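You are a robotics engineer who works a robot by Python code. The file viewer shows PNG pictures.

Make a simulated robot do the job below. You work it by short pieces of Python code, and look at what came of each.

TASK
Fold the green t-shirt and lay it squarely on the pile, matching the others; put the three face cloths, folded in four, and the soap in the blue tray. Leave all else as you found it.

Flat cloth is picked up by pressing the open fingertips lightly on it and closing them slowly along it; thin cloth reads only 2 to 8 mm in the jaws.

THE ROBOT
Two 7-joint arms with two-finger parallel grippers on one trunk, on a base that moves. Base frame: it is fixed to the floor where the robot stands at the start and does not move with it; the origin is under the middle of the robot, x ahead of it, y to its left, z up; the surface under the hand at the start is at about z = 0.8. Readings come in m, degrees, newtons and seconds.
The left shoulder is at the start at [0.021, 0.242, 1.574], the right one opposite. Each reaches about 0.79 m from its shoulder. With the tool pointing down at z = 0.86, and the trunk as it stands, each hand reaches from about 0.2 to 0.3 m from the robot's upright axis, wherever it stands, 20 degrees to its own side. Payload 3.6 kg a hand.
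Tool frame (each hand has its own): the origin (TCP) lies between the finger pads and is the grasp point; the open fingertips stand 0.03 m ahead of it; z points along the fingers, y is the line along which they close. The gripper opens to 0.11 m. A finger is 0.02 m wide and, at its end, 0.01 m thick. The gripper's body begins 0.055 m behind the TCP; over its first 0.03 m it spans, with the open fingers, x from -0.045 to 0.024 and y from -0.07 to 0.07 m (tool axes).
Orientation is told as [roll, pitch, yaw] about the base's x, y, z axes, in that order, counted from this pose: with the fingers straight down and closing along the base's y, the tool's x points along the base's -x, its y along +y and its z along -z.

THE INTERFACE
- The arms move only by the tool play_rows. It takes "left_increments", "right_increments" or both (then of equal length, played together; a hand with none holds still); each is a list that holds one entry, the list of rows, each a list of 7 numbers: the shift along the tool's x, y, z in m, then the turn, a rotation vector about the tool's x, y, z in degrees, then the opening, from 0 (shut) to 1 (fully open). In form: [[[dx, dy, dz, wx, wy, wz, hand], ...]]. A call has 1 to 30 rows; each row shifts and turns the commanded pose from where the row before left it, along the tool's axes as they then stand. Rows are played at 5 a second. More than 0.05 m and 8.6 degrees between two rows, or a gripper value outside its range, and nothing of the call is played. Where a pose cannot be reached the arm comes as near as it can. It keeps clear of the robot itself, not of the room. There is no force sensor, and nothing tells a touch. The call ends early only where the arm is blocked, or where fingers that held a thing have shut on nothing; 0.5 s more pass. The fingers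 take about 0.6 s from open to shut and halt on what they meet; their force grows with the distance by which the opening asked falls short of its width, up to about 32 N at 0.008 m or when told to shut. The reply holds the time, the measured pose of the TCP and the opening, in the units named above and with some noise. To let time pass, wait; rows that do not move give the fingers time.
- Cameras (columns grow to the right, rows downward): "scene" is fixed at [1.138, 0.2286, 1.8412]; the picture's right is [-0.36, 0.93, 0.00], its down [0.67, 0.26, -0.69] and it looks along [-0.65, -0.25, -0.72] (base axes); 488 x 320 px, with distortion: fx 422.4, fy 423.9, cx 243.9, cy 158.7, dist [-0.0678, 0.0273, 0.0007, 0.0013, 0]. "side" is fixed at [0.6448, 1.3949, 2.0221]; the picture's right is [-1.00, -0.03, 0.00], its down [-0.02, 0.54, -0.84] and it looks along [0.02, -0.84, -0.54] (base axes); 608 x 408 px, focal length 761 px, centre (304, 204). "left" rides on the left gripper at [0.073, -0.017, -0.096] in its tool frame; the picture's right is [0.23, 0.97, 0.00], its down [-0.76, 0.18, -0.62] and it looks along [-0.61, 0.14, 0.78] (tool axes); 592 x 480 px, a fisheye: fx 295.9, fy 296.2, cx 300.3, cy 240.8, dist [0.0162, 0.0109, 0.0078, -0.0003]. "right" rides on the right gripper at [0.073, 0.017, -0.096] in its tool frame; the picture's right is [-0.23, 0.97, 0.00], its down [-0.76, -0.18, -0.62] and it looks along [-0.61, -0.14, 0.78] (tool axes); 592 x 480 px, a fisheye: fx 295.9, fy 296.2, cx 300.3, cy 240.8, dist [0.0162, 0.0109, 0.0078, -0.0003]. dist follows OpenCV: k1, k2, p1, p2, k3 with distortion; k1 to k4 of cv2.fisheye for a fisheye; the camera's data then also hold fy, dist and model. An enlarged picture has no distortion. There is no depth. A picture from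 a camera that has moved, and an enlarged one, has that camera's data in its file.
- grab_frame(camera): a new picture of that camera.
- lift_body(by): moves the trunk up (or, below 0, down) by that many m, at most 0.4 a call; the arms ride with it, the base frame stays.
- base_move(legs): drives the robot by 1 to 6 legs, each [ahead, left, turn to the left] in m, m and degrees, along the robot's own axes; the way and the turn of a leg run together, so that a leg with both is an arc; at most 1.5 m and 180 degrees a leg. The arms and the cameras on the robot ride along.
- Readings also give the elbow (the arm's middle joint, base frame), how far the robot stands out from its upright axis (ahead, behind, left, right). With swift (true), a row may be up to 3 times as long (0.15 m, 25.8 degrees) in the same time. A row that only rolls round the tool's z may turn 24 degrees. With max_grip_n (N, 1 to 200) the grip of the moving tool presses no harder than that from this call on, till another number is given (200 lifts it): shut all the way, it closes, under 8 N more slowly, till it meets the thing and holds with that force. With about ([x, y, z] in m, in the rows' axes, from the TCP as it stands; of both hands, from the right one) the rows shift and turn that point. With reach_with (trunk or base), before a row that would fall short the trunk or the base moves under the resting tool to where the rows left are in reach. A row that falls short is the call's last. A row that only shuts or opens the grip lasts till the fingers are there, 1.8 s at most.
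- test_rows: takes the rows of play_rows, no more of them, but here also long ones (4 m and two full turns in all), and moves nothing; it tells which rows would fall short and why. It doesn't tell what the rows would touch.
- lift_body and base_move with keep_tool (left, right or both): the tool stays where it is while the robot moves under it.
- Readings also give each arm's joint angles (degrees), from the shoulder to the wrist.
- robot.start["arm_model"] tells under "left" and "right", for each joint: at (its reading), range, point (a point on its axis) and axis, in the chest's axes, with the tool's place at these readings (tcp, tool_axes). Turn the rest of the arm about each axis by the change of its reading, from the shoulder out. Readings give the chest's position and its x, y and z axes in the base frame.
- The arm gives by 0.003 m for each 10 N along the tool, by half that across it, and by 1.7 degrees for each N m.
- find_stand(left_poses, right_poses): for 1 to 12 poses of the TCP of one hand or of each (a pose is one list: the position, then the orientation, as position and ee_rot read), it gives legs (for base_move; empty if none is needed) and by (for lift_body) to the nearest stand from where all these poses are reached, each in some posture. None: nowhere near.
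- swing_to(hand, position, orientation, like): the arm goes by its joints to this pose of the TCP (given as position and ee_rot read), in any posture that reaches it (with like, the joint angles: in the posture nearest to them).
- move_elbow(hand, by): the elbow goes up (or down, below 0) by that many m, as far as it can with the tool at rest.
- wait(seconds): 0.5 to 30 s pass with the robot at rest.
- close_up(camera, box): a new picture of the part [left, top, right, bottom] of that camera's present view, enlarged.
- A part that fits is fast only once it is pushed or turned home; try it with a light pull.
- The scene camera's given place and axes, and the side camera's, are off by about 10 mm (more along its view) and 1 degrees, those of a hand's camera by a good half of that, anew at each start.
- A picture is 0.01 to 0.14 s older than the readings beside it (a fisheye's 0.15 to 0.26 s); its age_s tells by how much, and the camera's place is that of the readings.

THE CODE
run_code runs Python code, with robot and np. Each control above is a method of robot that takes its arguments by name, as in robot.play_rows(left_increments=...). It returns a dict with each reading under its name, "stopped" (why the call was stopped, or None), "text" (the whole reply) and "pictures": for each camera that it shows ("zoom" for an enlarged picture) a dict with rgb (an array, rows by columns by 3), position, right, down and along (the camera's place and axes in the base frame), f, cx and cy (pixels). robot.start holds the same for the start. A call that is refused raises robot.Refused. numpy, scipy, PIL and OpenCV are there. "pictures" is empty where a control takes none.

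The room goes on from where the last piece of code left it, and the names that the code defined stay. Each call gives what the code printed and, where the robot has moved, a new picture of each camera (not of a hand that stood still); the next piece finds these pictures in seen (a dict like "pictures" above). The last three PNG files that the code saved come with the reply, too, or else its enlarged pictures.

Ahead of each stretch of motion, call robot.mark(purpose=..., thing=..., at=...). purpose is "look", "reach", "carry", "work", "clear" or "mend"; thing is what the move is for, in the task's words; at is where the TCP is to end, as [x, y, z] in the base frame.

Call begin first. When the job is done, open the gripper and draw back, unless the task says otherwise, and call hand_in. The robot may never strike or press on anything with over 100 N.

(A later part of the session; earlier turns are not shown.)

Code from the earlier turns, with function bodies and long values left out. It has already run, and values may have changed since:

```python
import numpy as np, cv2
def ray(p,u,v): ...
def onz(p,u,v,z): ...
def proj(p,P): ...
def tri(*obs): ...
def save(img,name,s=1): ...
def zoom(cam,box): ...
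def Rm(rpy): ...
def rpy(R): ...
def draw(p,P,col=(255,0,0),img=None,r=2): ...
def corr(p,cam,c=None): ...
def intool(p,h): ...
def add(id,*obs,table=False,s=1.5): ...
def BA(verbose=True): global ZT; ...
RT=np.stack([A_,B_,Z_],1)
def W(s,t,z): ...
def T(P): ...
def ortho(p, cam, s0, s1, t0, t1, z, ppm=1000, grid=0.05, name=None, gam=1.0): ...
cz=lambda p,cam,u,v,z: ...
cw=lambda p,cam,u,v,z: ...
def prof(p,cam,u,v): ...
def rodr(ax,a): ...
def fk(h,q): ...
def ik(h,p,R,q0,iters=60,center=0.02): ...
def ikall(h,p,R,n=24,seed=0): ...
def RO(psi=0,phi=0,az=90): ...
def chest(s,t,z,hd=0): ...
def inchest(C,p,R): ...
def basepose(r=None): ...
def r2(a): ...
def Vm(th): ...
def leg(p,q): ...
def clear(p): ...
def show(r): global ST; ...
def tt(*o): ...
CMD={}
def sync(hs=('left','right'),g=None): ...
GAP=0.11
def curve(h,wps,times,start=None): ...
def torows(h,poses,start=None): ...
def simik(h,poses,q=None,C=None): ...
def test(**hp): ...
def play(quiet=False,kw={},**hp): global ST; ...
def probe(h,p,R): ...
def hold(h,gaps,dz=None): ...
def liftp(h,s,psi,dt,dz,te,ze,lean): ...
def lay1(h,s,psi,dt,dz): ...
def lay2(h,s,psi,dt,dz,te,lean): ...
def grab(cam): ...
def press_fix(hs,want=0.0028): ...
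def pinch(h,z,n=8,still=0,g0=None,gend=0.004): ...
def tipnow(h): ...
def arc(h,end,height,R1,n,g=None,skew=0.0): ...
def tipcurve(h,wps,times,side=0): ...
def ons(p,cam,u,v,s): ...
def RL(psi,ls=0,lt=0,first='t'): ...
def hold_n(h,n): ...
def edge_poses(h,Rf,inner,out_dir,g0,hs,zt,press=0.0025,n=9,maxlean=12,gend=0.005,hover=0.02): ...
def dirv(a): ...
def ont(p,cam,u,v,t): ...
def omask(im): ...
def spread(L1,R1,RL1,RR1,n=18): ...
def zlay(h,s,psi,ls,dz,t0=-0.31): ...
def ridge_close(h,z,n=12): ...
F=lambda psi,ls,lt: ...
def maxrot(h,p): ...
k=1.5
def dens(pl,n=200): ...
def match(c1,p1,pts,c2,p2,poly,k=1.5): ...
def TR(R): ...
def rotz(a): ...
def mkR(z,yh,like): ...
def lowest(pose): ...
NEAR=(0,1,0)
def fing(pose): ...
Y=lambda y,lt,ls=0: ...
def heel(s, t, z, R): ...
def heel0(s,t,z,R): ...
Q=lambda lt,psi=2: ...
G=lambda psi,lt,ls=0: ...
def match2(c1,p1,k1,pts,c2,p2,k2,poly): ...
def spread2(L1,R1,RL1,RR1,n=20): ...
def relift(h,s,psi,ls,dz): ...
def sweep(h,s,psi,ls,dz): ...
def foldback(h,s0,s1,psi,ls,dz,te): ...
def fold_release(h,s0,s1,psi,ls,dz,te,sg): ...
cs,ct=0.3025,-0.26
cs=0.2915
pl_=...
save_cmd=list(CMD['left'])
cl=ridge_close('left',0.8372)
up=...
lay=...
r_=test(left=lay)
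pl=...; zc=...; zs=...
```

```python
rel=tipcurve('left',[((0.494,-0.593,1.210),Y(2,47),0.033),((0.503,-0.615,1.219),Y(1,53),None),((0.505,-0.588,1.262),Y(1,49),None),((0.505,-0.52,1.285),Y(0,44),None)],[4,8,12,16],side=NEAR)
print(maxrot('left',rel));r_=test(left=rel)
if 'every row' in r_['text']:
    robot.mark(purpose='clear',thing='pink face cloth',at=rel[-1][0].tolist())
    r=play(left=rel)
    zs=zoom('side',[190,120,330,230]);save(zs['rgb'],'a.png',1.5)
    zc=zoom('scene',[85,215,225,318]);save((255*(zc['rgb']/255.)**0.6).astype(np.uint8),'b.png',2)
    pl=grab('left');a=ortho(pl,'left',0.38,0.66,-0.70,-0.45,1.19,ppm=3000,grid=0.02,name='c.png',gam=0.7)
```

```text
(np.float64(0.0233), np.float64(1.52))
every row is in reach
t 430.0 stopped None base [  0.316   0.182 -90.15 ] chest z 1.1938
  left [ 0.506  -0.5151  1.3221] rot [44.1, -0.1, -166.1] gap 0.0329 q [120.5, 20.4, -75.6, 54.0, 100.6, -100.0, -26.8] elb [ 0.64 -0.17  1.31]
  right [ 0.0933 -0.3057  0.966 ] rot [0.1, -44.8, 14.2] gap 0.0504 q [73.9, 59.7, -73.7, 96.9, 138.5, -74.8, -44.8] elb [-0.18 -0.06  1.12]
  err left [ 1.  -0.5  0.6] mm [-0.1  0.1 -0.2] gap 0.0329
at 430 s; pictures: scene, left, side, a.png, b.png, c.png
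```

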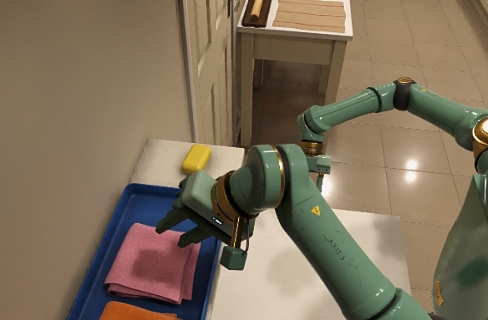

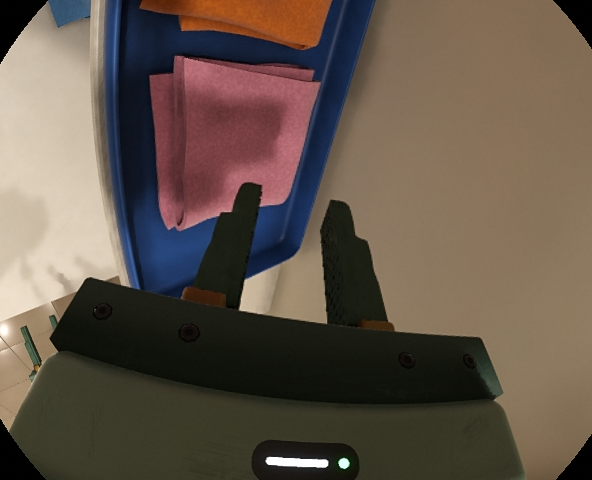

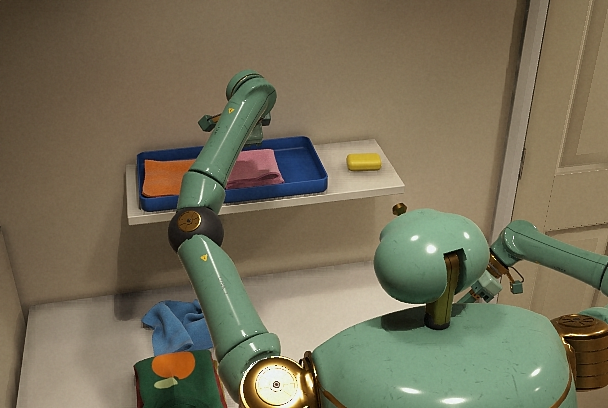

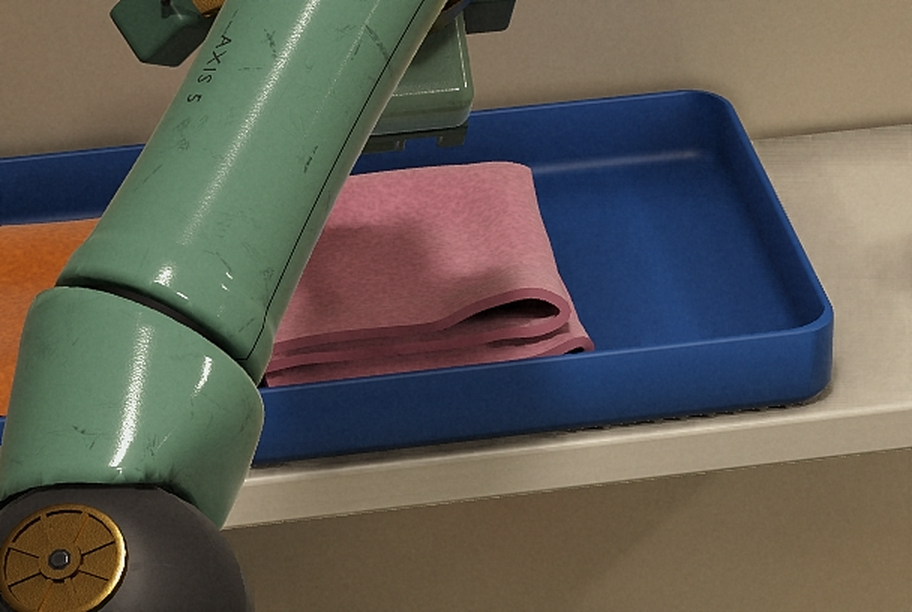

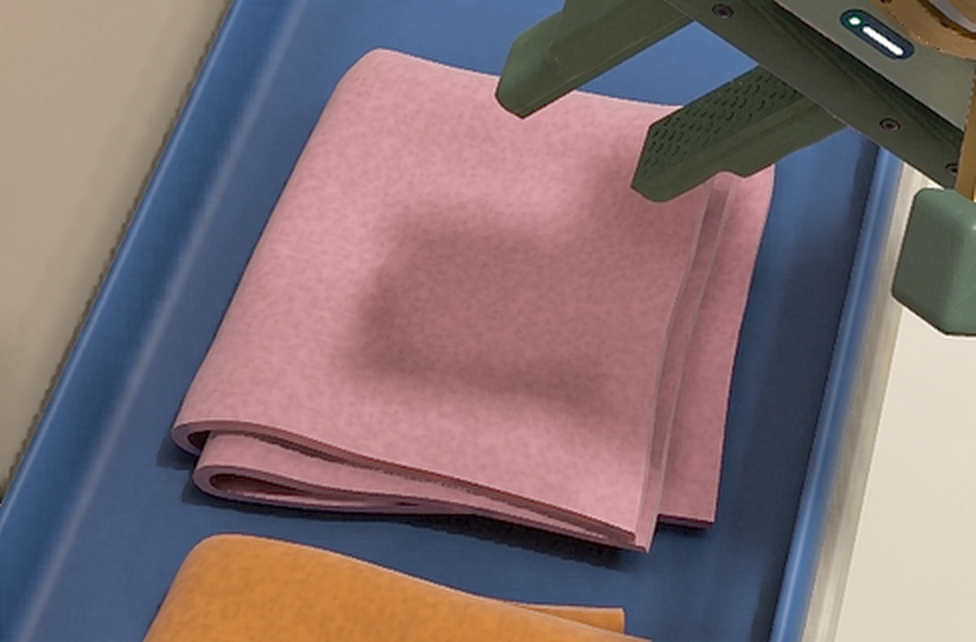

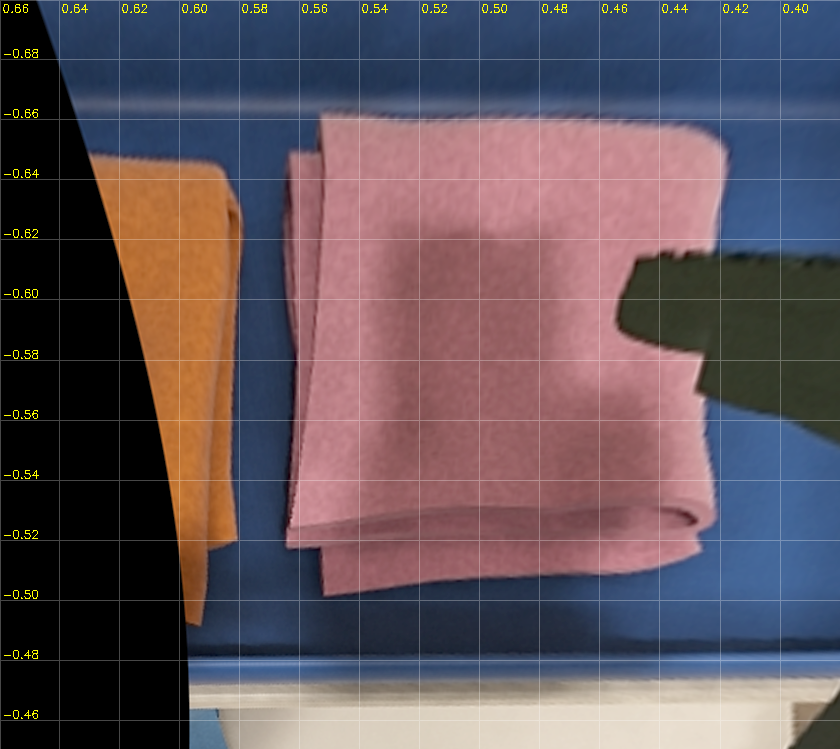

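```python
pl_=tipcurve('left',[((0.515,-0.41,1.275),G(-84,38),0.04),((0.535,-0.37,1.11),G(-66,25),None),((0.56,-0.425,0.94),RO(-46,16,115),0.046),((0.572,-0.455,0.885),RO(-42,15,120),None)],[6,12,19,23])
print(maxrot('left',pl_),lowest(pl_[-1]));r_=test(left=pl_);simik('left',pl_)
if 'every row' in r_['text']:
    robot.mark(purpose='reach',thing='blue face cloth',at=pl_[-1][0].tolist())
    r=play(left=pl_)
    pl=grab('left');save((255*(pl['rgb']/255.)**0.8).astype(np.uint8),'a.png',2)
    a=ortho(pl,'left',0.50,0.80,-0.68,-0.36,0.807,ppm=2800,grid=0.02,name='b.png',gam=0.8)
```

```text
(np.float64(0.034), np.float64(3.7)) (np.float64(0.948), array([ 0.605, -0.373,  1.001]))
every row is in reach
    left 2 [ 0.508 -0.461  1.316] [ 121.   28.  -76.   71.  109. -110.  -10.] err 0.000 0.0 elb [ 0.68 -0.15  1.31] wr [ 0.51 -0.34  1.46]
    left 5 [ 0.515 -0.392  1.299] [ 124.   38.  -79.   91.  119. -115.    6.] err 0.000 0.0 elb [ 0.72 -0.13  1.31] wr [ 0.52 -0.27  1.45]
    left 8 [ 0.524 -0.367  1.232] [ 122.   43.  -84.  101.  121. -113.   19.] err 0.000 0.0 elb [ 0.75 -0.12  1.29] wr [ 0.52 -0.27  1.39]
    left 11 [ 0.535 -0.357  1.137] [ 113.   48.  -87.  107.  116. -106.   27.] err 0.000 0.0 elb [ 0.77 -0.11  1.25] wr [ 0.54 -0.28  1.31]
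    left 14 [ 0.544 -0.375  1.058] [ 105.   46.  -90.  103.  108. -102.   32.] err 0.000 0.0 elb [ 0.76 -0.13  1.22] wr [ 0.53 -0.31  1.24]
    left 17 [ 0.554 -0.408  0.987] [ 96.  41. -91.  90. 102. -99.  33.] err 0.000 0.0 elb [ 0.74 -0.15  1.18] wr [ 0.53 -0.36  1.17]
    left 20 [ 0.564 -0.437  0.933] [ 89.  35. -89.  77.  97. -95.  29.] err 0.000 0.0 elb [ 0.71 -0.16  1.15] wr [ 0.54 -0.39  1.12]
    left 22 [ 0.568 -0.448  0.914] [ 86.  33. -87.  71.  95. -93.  27.] err 0.000 0.0 elb [ 0.7  -0.16  1.14] wr [ 0.54 -0.41  1.1 ]
t 434.9 stopped None base [  0.316   0.182 -90.15 ] chest z 1.1941
  left [ 0.5681 -0.4487  0.9141] rot [14.1, -4.5, -118.7] gap 0.0449 q [90.5, 32.7, -94.8, 70.7, 98.5, -88.6, 25.9] elb [ 0.7  -0.17  1.15]
  right [ 0.0932 -0.3058  0.966 ] rot [0.1, -44.8, 14.2] gap 0.0504 q [73.9, 59.7, -73.8, 96.9, 138.5, -74.8, -44.8] elb [-0.18 -0.06  1.12]
  err left [ 0.  -0.4  0.1] mm [ 0.2  0.1 -0.3] gap 0.0449
at 435 s; pictures: scene, left, side, a.png, b.png
```

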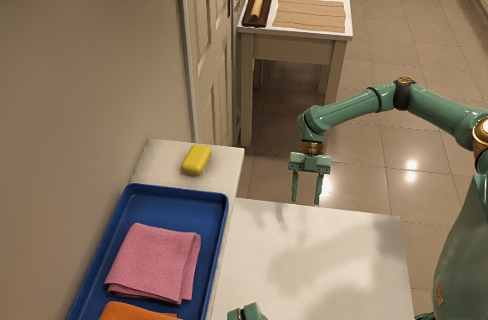

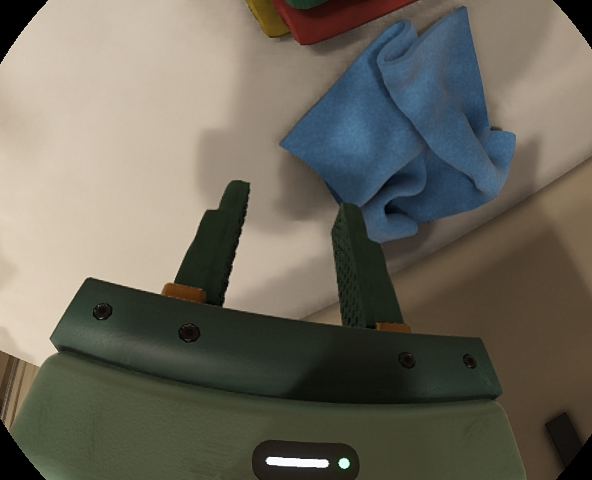

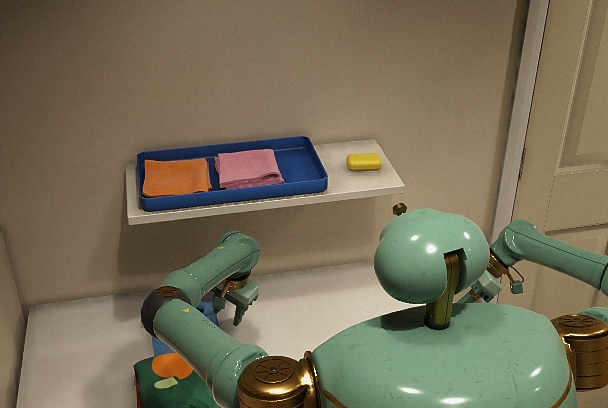

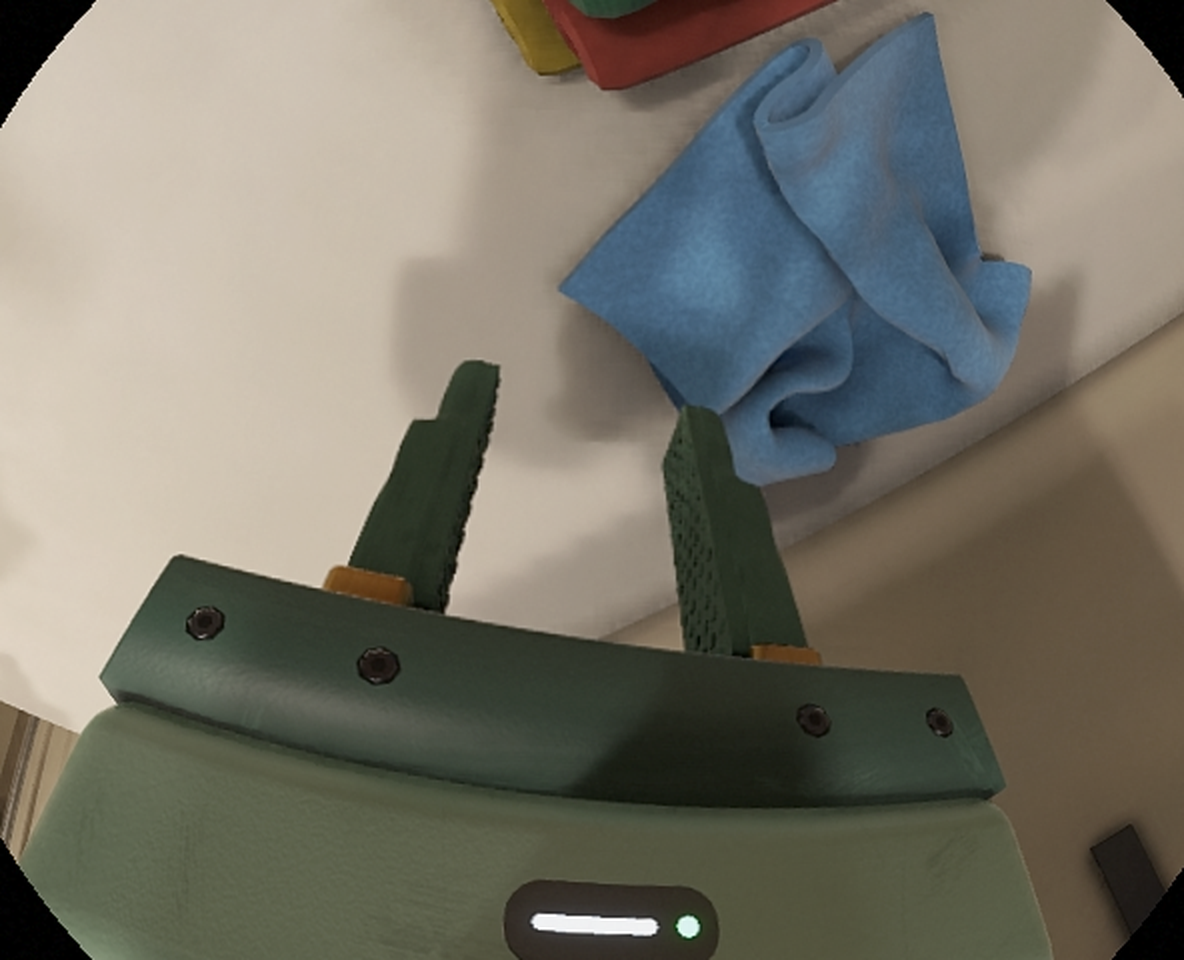

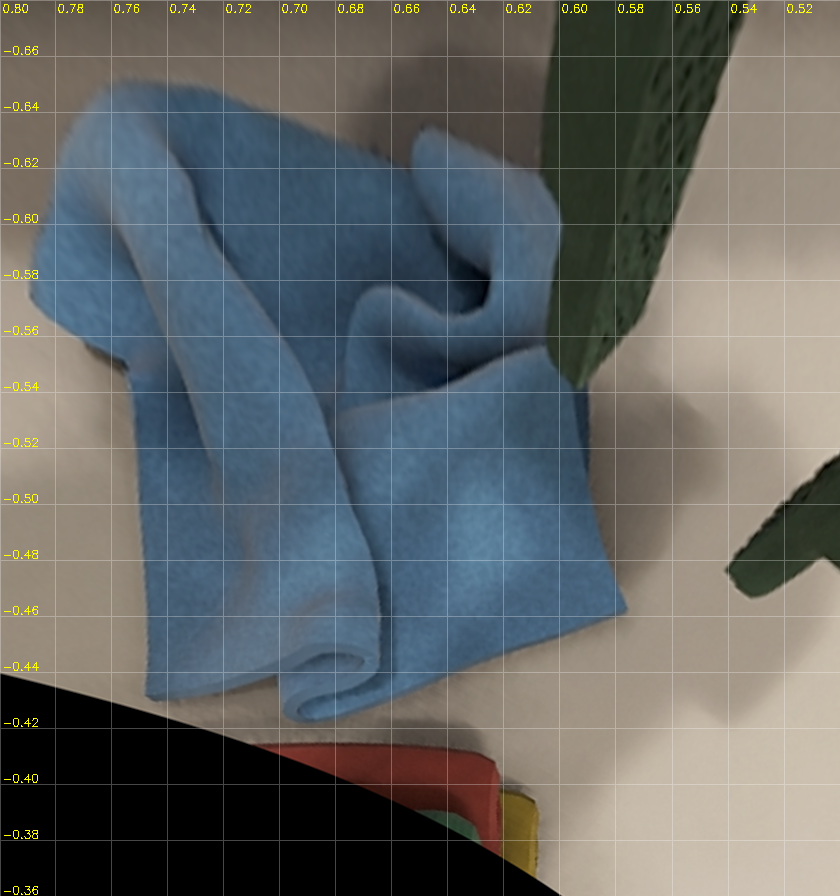

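```python
C=np.array([0.576,-0.462]);ang=146
dn,cl=edge_poses('left',RO(ang-180),C-0.037*dirv(149),dirv(ang),0.047,0.0045,0.8038,hover=0.03,maxlean=14,gend=0.007,n=8)
for q in dn+cl[::3]: 
    p,R,g=q; tip=p+0.03*R[:,2]; y=R[:,1]*np.sign(R[:,1]@(RT@np.r_[dirv(ang),0]))
    print(T(p).round(4),round(g*GAP,4),'outer',T(tip+y*(g*GAP/2+0.005)).round(4),'inner',T(tip-y*(g*GAP/2+0.005)).round(4),lowest(q))
app=curve('left',[(tuple(T(dn[0][0])+np.array([0,0,0.008])),dn[0][1],0.047)],[5])
print(maxrot('left',app+dn+cl));test(left=app+dn+cl);simik('left',app+dn+cl)
```

```text
[ 0.5863 -0.4666  0.8509] 0.047 outer [ 0.5647 -0.4521  0.8187] inner [ 0.6118 -0.4838  0.8234] (np.float64(0.9), array([ 0.621, -0.402,  0.947]))
[ 0.5863 -0.4666  0.8404] 0.047 outer [ 0.5647 -0.4521  0.8082] inner [ 0.6118 -0.4838  0.8129] (np.float64(0.89), array([ 0.621, -0.402,  0.936]))
[ 0.5863 -0.4666  0.8334] 0.047 outer [ 0.5647 -0.4521  0.8012] inner [ 0.6118 -0.4838  0.8059] (np.float64(0.883), array([ 0.621, -0.402,  0.929]))
[ 0.5885 -0.4681  0.8334] 0.0411 outer [ 0.5696 -0.4554  0.8012] inner [ 0.6118 -0.4838  0.8059] (np.float64(0.882), array([ 0.622, -0.403,  0.929]))
[ 0.5945 -0.4722  0.8332] 0.0235 outer [ 0.5843 -0.4653  0.8012] inner [ 0.6118 -0.4838  0.8059] (np.float64(0.878), array([ 0.624, -0.404,  0.928]))
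[ 0.5989 -0.4751  0.8322] 0.0059 outer [ 0.5985 -0.4749  0.8012] inner [ 0.6113 -0.4835  0.805 ] (np.float64(0.869), array([ 0.62 , -0.402,  0.925]))
(np.float64(0.018), np.float64(3.06))
every row is in reach
    left 2 [ 0.58  -0.46   0.878] [ 85.  27. -89.  54. 102. -90.  20.] err 0.000 0.0 elb [ 0.67 -0.18  1.12] wr [ 0.56 -0.44  1.07]
    left 5 [ 0.586 -0.467  0.851] [ 81.  20. -83.  38. 102. -92.  12.] err 0.000 0.0 elb [ 0.63 -0.18  1.11] wr [ 0.57 -0.46  1.04]
    left 8 [ 0.588 -0.468  0.833] [ 79.  18. -80.  33.  98. -90.   9.] err 0.000 0.0 elb [ 0.62 -0.18  1.09] wr [ 0.57 -0.46  1.02]
    left 11 [ 0.595 -0.472  0.833] [ 78.  18. -78.  34.  93. -89.  10.] err 0.000 0.0 elb [ 0.62 -0.18  1.09] wr [ 0.57 -0.46  1.02]
    left 14 [ 0.599 -0.475  0.832] [ 77.  19. -79.  39.  86. -88.  16.] err 0.000 0.0 elb [ 0.63 -0.18  1.09] wr [ 0.56 -0.45  1.02]
    left 16 [ 0.599 -0.475  0.832] [ 77.  19. -77.  39.  85. -89.  15.] err 0.000 0.0 elb [ 0.63 -0.18  1.09] wr [ 0.56 -0.45  1.02]
at 435 s; pictures: scene, side
```

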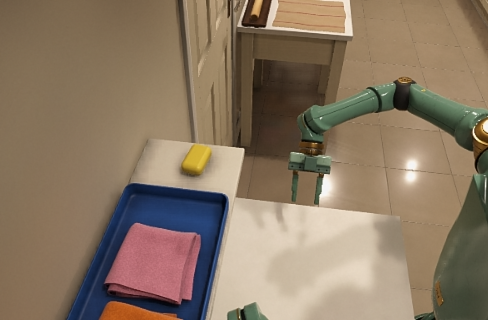

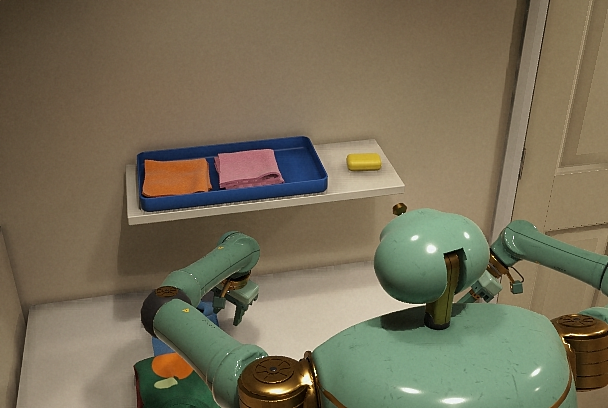

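```python
robot.mark(purpose='reach',thing='blue face cloth',at=dn[-1][0].tolist())
r=play(left=app+dn)
z=zoom('left',[180,100,440,310]);save(z['rgb'],'a.png',1)
```

```text
t 436.9 stopped None base [  0.316   0.182 -90.15 ] chest z 1.1943
  left [ 0.586  -0.4669  0.8364] rot [4.7, -0.2, -110.3] gap 0.0478 q [81.8, 18.5, -89.8, 34.2, 106.0, -86.6, 8.8] elb [ 0.63 -0.18  1.11]
  right [ 0.0933 -0.3051  0.9661] rot [0.1, -44.8, 14.3] gap 0.0504 q [73.9, 59.7, -73.8, 96.8, 138.5, -74.8, -44.8] elb [-0.18 -0.06  1.12]
  err left [-0.2 -0.3  3. ] mm [-0.2  0.1 -0.4] gap 0.0478
at 437 s; pictures: scene, left, side, a.png
```

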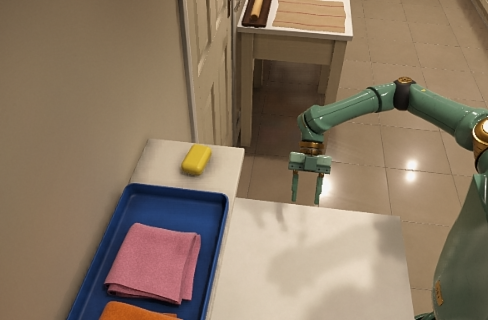

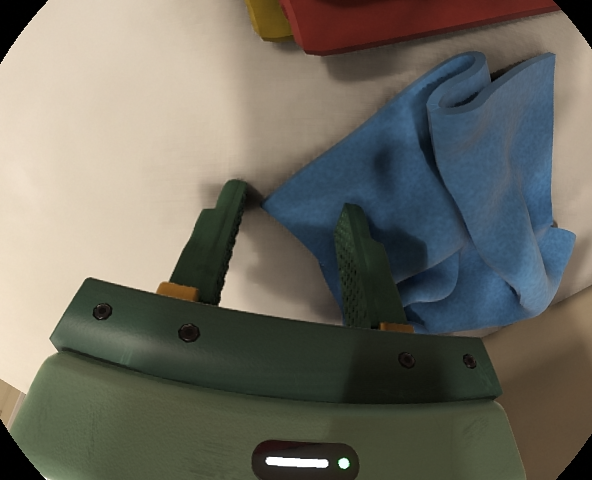

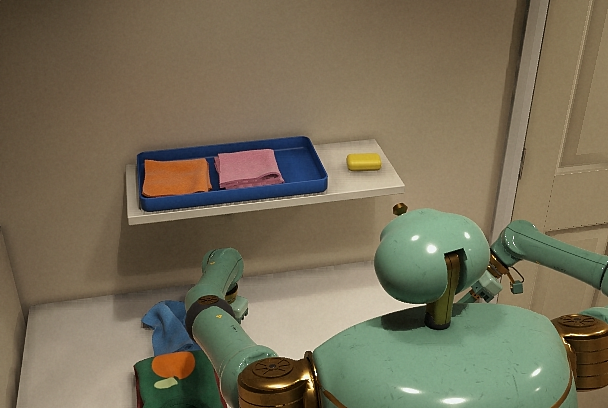

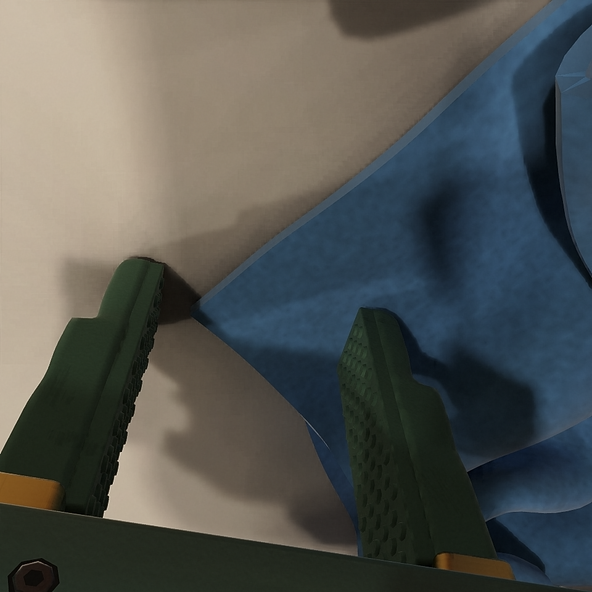

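```python
robot.mark(purpose='reach',thing='blue face cloth',at=cl[-1][0].tolist())
r=play(left=cl)
z=zoom('left',[180,100,440,310]);save((255*(z['rgb']/255.)**0.7).astype(np.uint8),'a.png',1.3)
```

```text
t 443.6 stopped None base [  0.316   0.182 -90.15 ] chest z 1.1941
  left [ 0.596  -0.4739  0.8361] rot [13.3, -0.1, -110.2] gap 0.006 q [82.4, 19.8, -94.0, 39.7, 97.8, -83.1, 15.1] elb [ 0.63 -0.18  1.11]
  right [ 0.0929 -0.3045  0.9665] rot [0.0, -44.8, 14.3] gap 0.0504 q [73.9, 59.7, -73.7, 96.9, 138.5, -74.8, -44.8] elb [-0.18 -0.06  1.12]
  err left [-2.8  1.2  3.9] mm [ 0.3  0.6 -0.4] gap 0.006
at 444 s; pictures: scene, left, side, a.png
```

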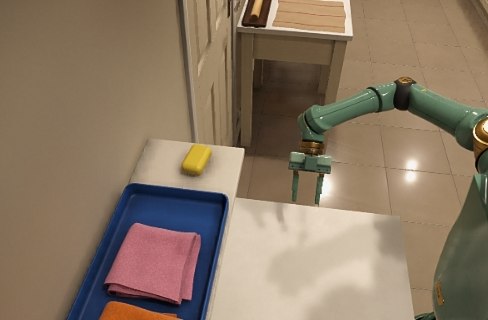

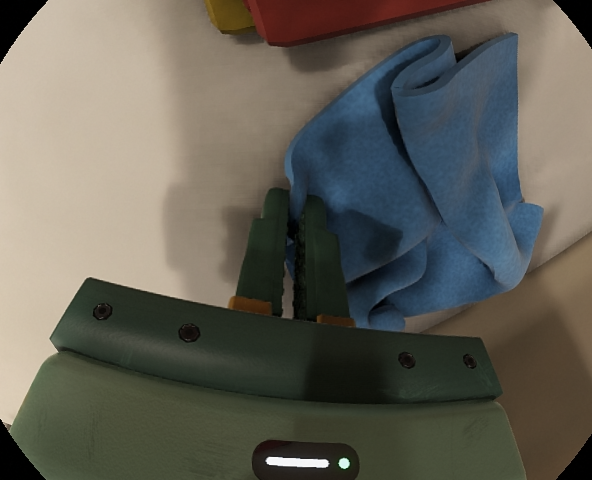

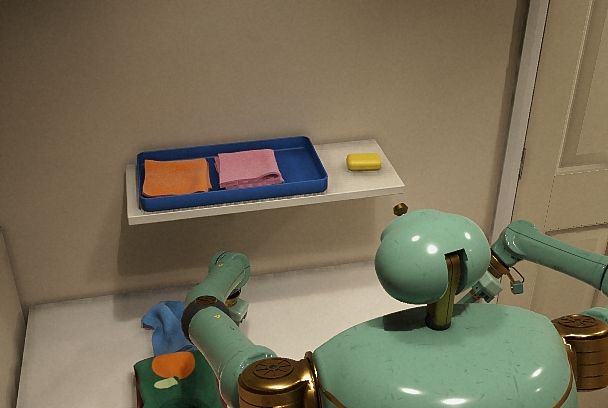

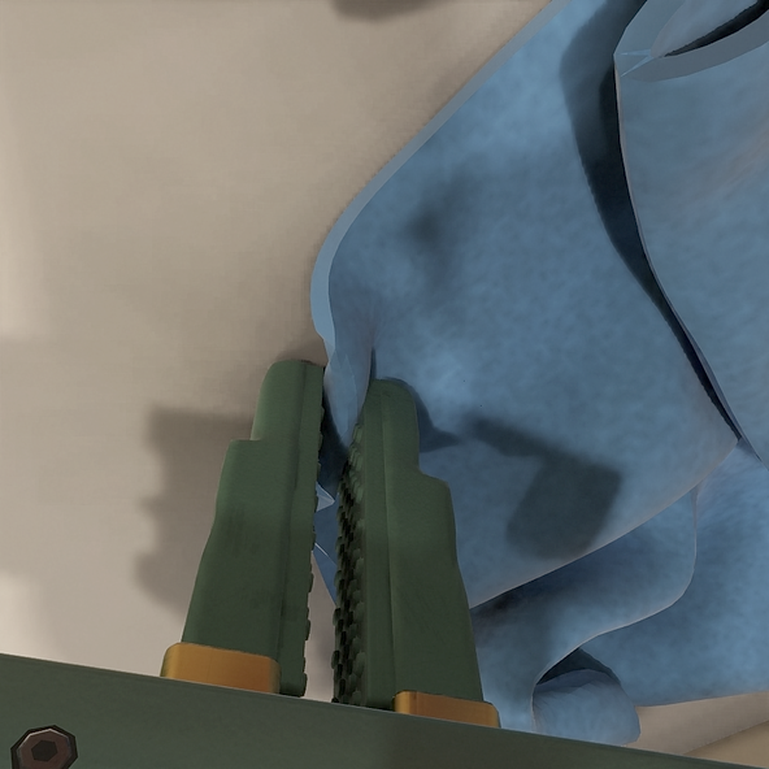

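```python
pl_=tipcurve('left',[((0.585,-0.478,0.835),G(-38,12,-8),None),((0.50,-0.465,0.875),G(-52,20,-6),None),((0.405,-0.435,0.93),G(-68,25,0),None),((0.385,-0.375,1.04),G(-80,29,0),None),((0.42,-0.31,1.17),G(-88,34,0),None),((0.44,-0.285,1.215),G(-90,35,0),None)],[3,8,14,19,25,29])
pr_=hold_n('right',15)+tipcurve('right',[((0.22,-0.27,0.995),F(90,-76,0),0.05)],[14])
print(maxrot('left',pl_),maxrot('right',pr_));r_=test(left=pl_,right=pr_);simik('left',pl_)
if 'every row' in r_['text']:
    robot.mark(purpose='carry',thing='blue face cloth',at=pl_[-1][0].tolist())
    r=play(left=pl_,right=pr_);robot.wait(seconds=1.0)
    zs=zoom('side',[240,215,360,365]);zr=zoom('right',[200,60,440,300]);zc=zoom('scene',[265,215,395,320])
    save(zs['rgb'],'a.png',1.5);save(zr['rgb'],'b.png',1.5);save((255*(zc['rgb']/255.)**0.7).astype(np.uint8),'c.png',1.5)
```

```text
(np.float64(0.0284), np.float64(3.07)) (np.float64(0.012), np.float64(2.21))
every row is in reach
    left 2 [ 0.581 -0.472  0.864] [ 83.  26. -89.  54.  93. -84.  20.] err 0.000 0.0 elb [ 0.66 -0.17  1.12] wr [ 0.55 -0.43  1.05]
    left 5 [ 0.534 -0.463  0.888] [ 83.  27. -88.  66.  88. -87.  24.] err 0.000 0.0 elb [ 0.67 -0.17  1.12] wr [ 0.51 -0.41  1.07]
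    left 8 [ 0.48  -0.451  0.911] [ 84.  26. -86.  75.  85. -90.  26.] err 0.000 0.0 elb [ 0.66 -0.18  1.12] wr [ 0.46 -0.38  1.09]
    left 11 [ 0.427 -0.436  0.935] [ 85.  23. -85.  80.  84. -93.  26.] err 0.000 0.0 elb [ 0.65 -0.18  1.13] wr [ 0.42 -0.36  1.11]
    left 14 [ 0.399 -0.413  0.973] [ 88.  23. -84.  89.  86. -97.  26.] err 0.000 0.0 elb [ 0.65 -0.18  1.14] wr [ 0.4  -0.33  1.14]
    left 17 [ 0.386 -0.373  1.043] [  96.   25.  -84.  100.   96. -107.   32.] err 0.000 0.0 elb [ 0.66 -0.19  1.19] wr [ 0.39 -0.28  1.21]
    left 20 [ 0.392 -0.336  1.112] [ 107.   27.  -85.  109.  107. -112.   35.] err 0.000 0.0 elb [ 0.67 -0.18  1.24] wr [ 0.39 -0.24  1.28]
    left 23 [ 0.414 -0.302  1.178] [ 119.   32.  -85.  116.  118. -114.   34.] err 0.000 0.0 elb [ 0.7  -0.15  1.29] wr [ 0.41 -0.2   1.34]
    left 26 [ 0.433 -0.277  1.224] [ 128.   36.  -85.  118.  126. -115.   31.] err 0.000 0.0 elb [ 0.71 -0.12  1.33] wr [ 0.43 -0.17  1.38]
    left 28 [ 0.44  -0.268  1.24 ] [ 131.   37.  -85.  119.  128. -115.   30.] err 0.000 0.0 elb [ 0.72 -0.11  1.34] wr [ 0.44 -0.16  1.4 ]
t 449.9 stopped None base [  0.316   0.182 -90.15 ] chest z 1.1934
  left [ 0.4423 -0.2687  1.2415] rot [34.8, -0.5, -165.9] gap 0.0058 q [134.8, 37.9, -88.9, 118.6, 128.4, -110.9, 27.3] elb [ 0.72 -0.1   1.35]
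  right [ 0.1901 -0.2711  1.0015] rot [-0.5, -75.8, 14.7] gap 0.0504 q [55.1, 55.2, -60.0, 104.5, 153.0, -56.7, -63.7] elb [-0.17 -0.04  1.07]
  err left [ 2.3 -0.9  1.9] mm [ 0.2  0.5 -0.1] gap 0.0058
  err right [-0.8 -1.1 -0.8] mm [-0.1  0.2  0.1] gap 0.0504
at 451 s; pictures: scene, right, left, side, a.png, b.png, c.png
```

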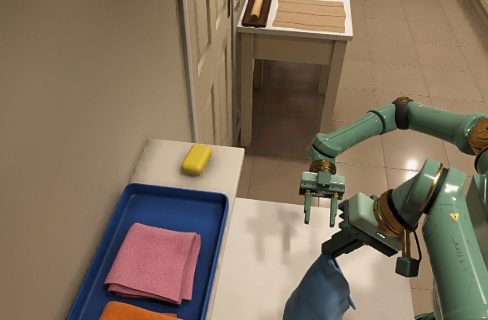

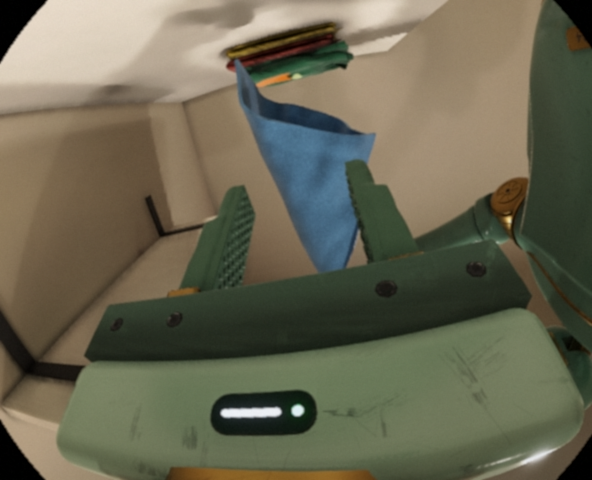

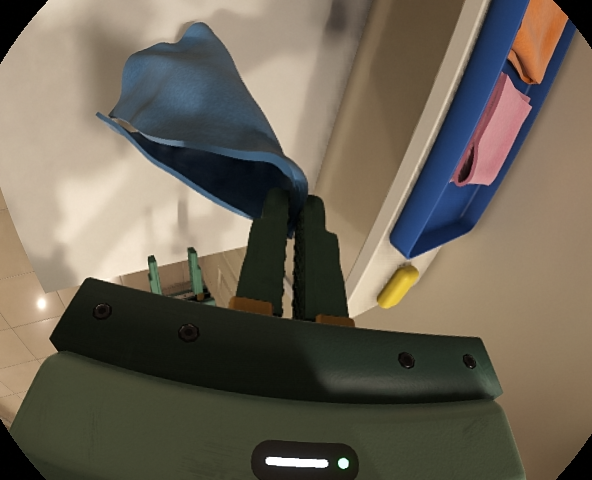

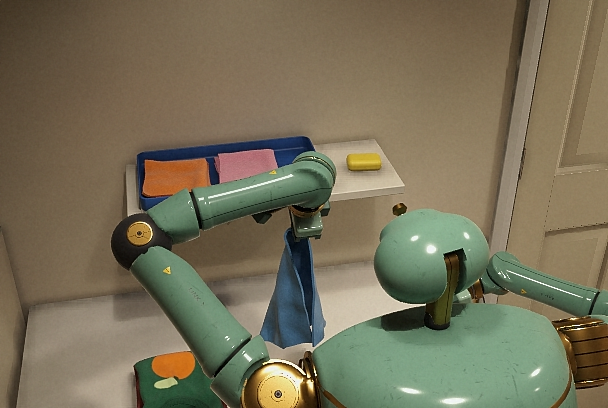

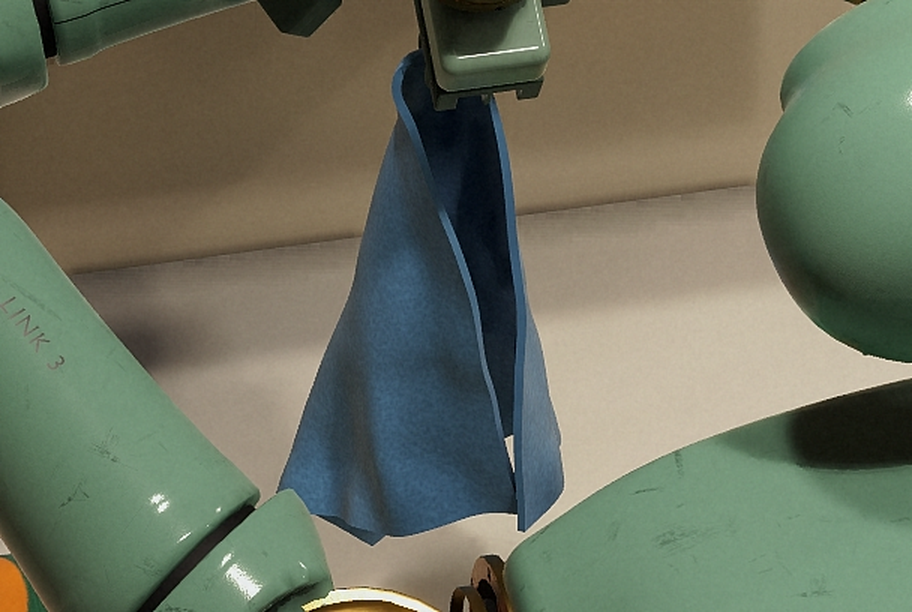

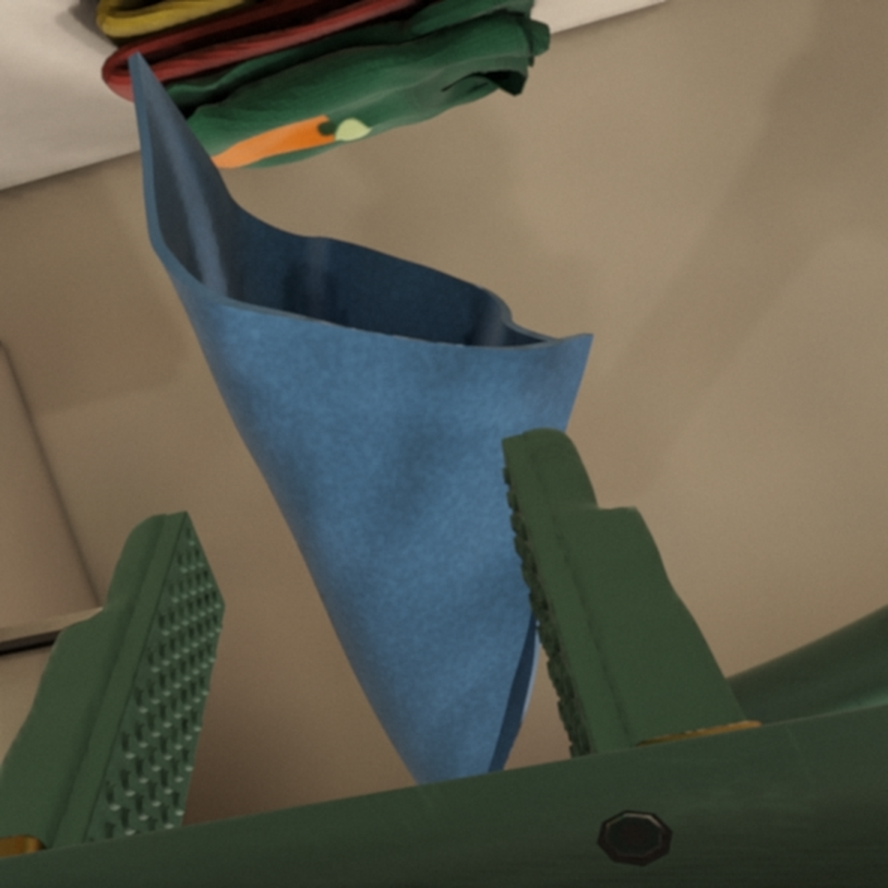

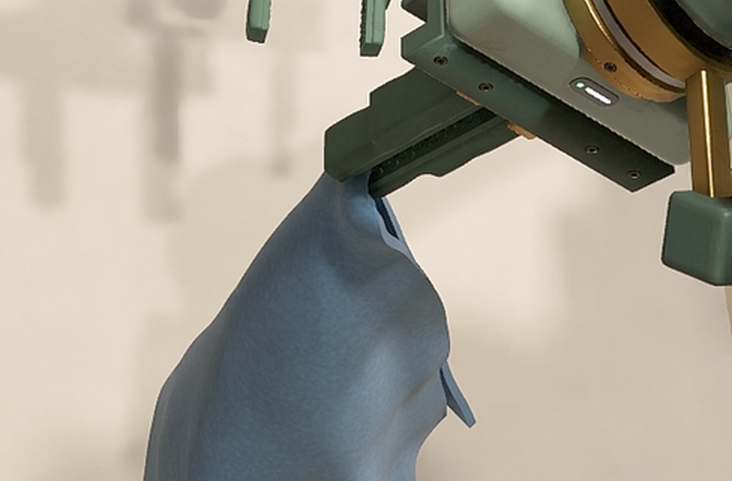

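```python
print(tt(('side',zs,521/k,531/k),('right',zr,592/k,334/k)),tt(('side',zs,521/k,531/k),('scene',zc,472/k,427/k)))
pl=grab('left');print(tt(('side',zs,521/k,531/k),('left',pl,97,114)),tt(('side',zs,516/k,513/k),('left',pl,109,114)))
print('lower');match2('side',zs,k,[(540,515),(555,500),(564,480)],'right',zr,k,[(592,334),(540,346),(460,345),(350,328),(230,300),(180,265)])
print('upper');match2('side',zs,k,[(518,470),(517,400),(520,320)],'right',zr,k,[(592,334),(578,390),(566,430),(540,600),(490,770)])
print('bottom',tt(('side',zs,373/k,545/k),('right',zr,135/k,55/k)))
zl=zoom('left',[80,20,330,250]);save((255*(zl['rgb']/255.)**0.6).astype(np.uint8),'a.png',1.5)
```

```text
(array([ 0.4238, -0.1938,  0.9971]), [0.0, 0.0]) (array([ 0.4252, -0.1966,  0.993 ]), [0.0025, 0.0025])
(array([ 0.4266, -0.1982,  0.9918]), [0.004, 0.004]) (array([ 0.4258, -0.2107,  0.9922]), [0.0037, 0.0037])
lower
(540, 515) [  0.     567.4147 339.6735] [ 0.4118 -0.2043  0.9956]
(555, 500) [  0.0002 542.8294 345.3471] [ 0.4019 -0.2142  0.9945]
(564, 480) [  0.0002 485.2361 345.3155] [ 0.3926 -0.2335  0.9889]
upper
(518, 470) [  0.0004 568.5856 421.3812] [ 0.4226 -0.2061  1.0252]
(517, 400) [  0.0004 553.1104 514.2784] [ 0.4207 -0.2171  1.0588]
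(520, 320) [  0.0002 535.7452 614.4662] [ 0.4165 -0.2301  1.0967]
bottom (array([ 0.4713, -0.3366,  0.868 ]), [0.0005, 0.0005])
at 454 s; pictures: a.png
```

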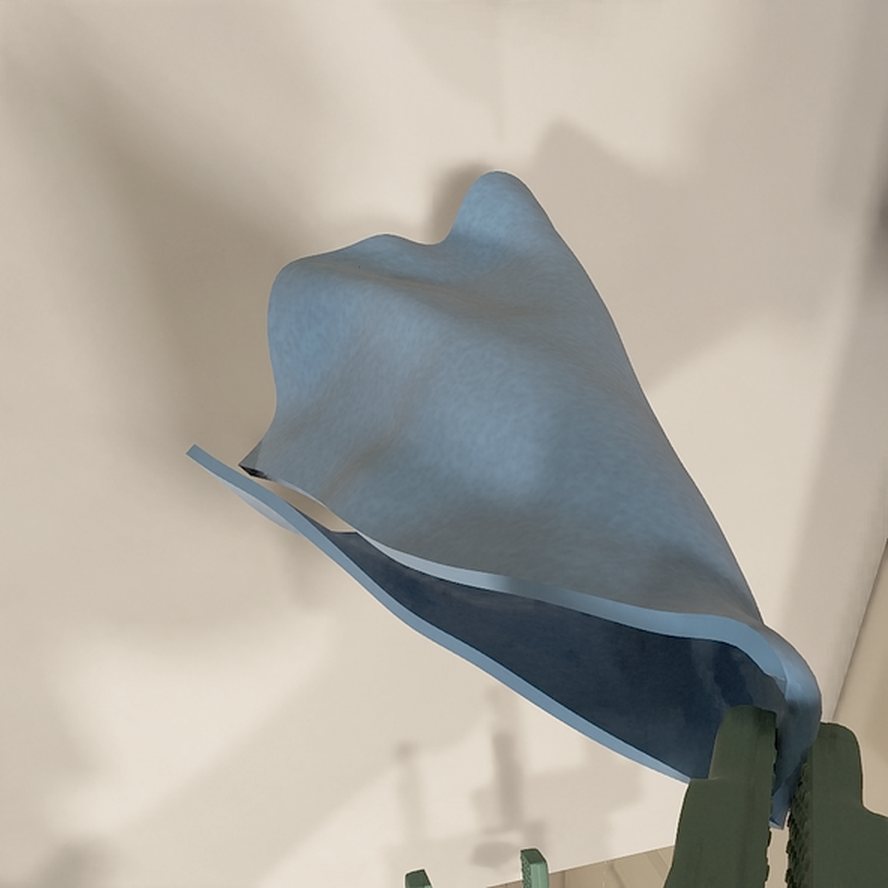

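```python
pl_=tipcurve('left',[((0.44,-0.315,1.215),G(-80,-3,14),None)],[9])
print(maxrot('left',pl_));r_=test(left=pl_)
if 'every row' in r_['text']:
    robot.mark(purpose='work',thing='blue face cloth',at=pl_[-1][0].tolist())
    r=play(left=pl_);robot.wait(seconds=1.5)
    zs=zoom('side',[240,215,360,365]);zr=zoom('right',[200,60,440,300]);zl=zoom('left',[130,0,430,280])
    save(zs['rgb'],'a.png',1.5);save(zr['rgb'],'b.png',1.5);save((255*(zl['rgb']/255.)**0.7).astype(np.uint8),'c.png',1.5)
```

```text
(np.float64(0.0072), np.float64(4.74))
every row is in reach
t 456.2 stopped None base [  0.316   0.182 -90.15 ] chest z 1.194
  left [ 0.4493 -0.3165  1.246 ] rot [-4.0, -13.2, -155.7] gap 0.0038 q [119.8, 30.9, -78.3, 80.3, 163.5, -131.7, 26.3] elb [ 0.69 -0.15  1.3 ]
  right [ 0.1902 -0.2704  1.0022] rot [-0.5, -75.8, 14.7] gap 0.0504 q [55.1, 55.3, -60.1, 104.5, 153.0, -56.7, -63.6] elb [-0.17 -0.04  1.07]
  err left [ 2.  -0.   1.9] mm [-1.4 -0.3 -0.5] gap 0.0038
at 458 s; pictures: scene, left, side, a.png, b.png, c.png
```

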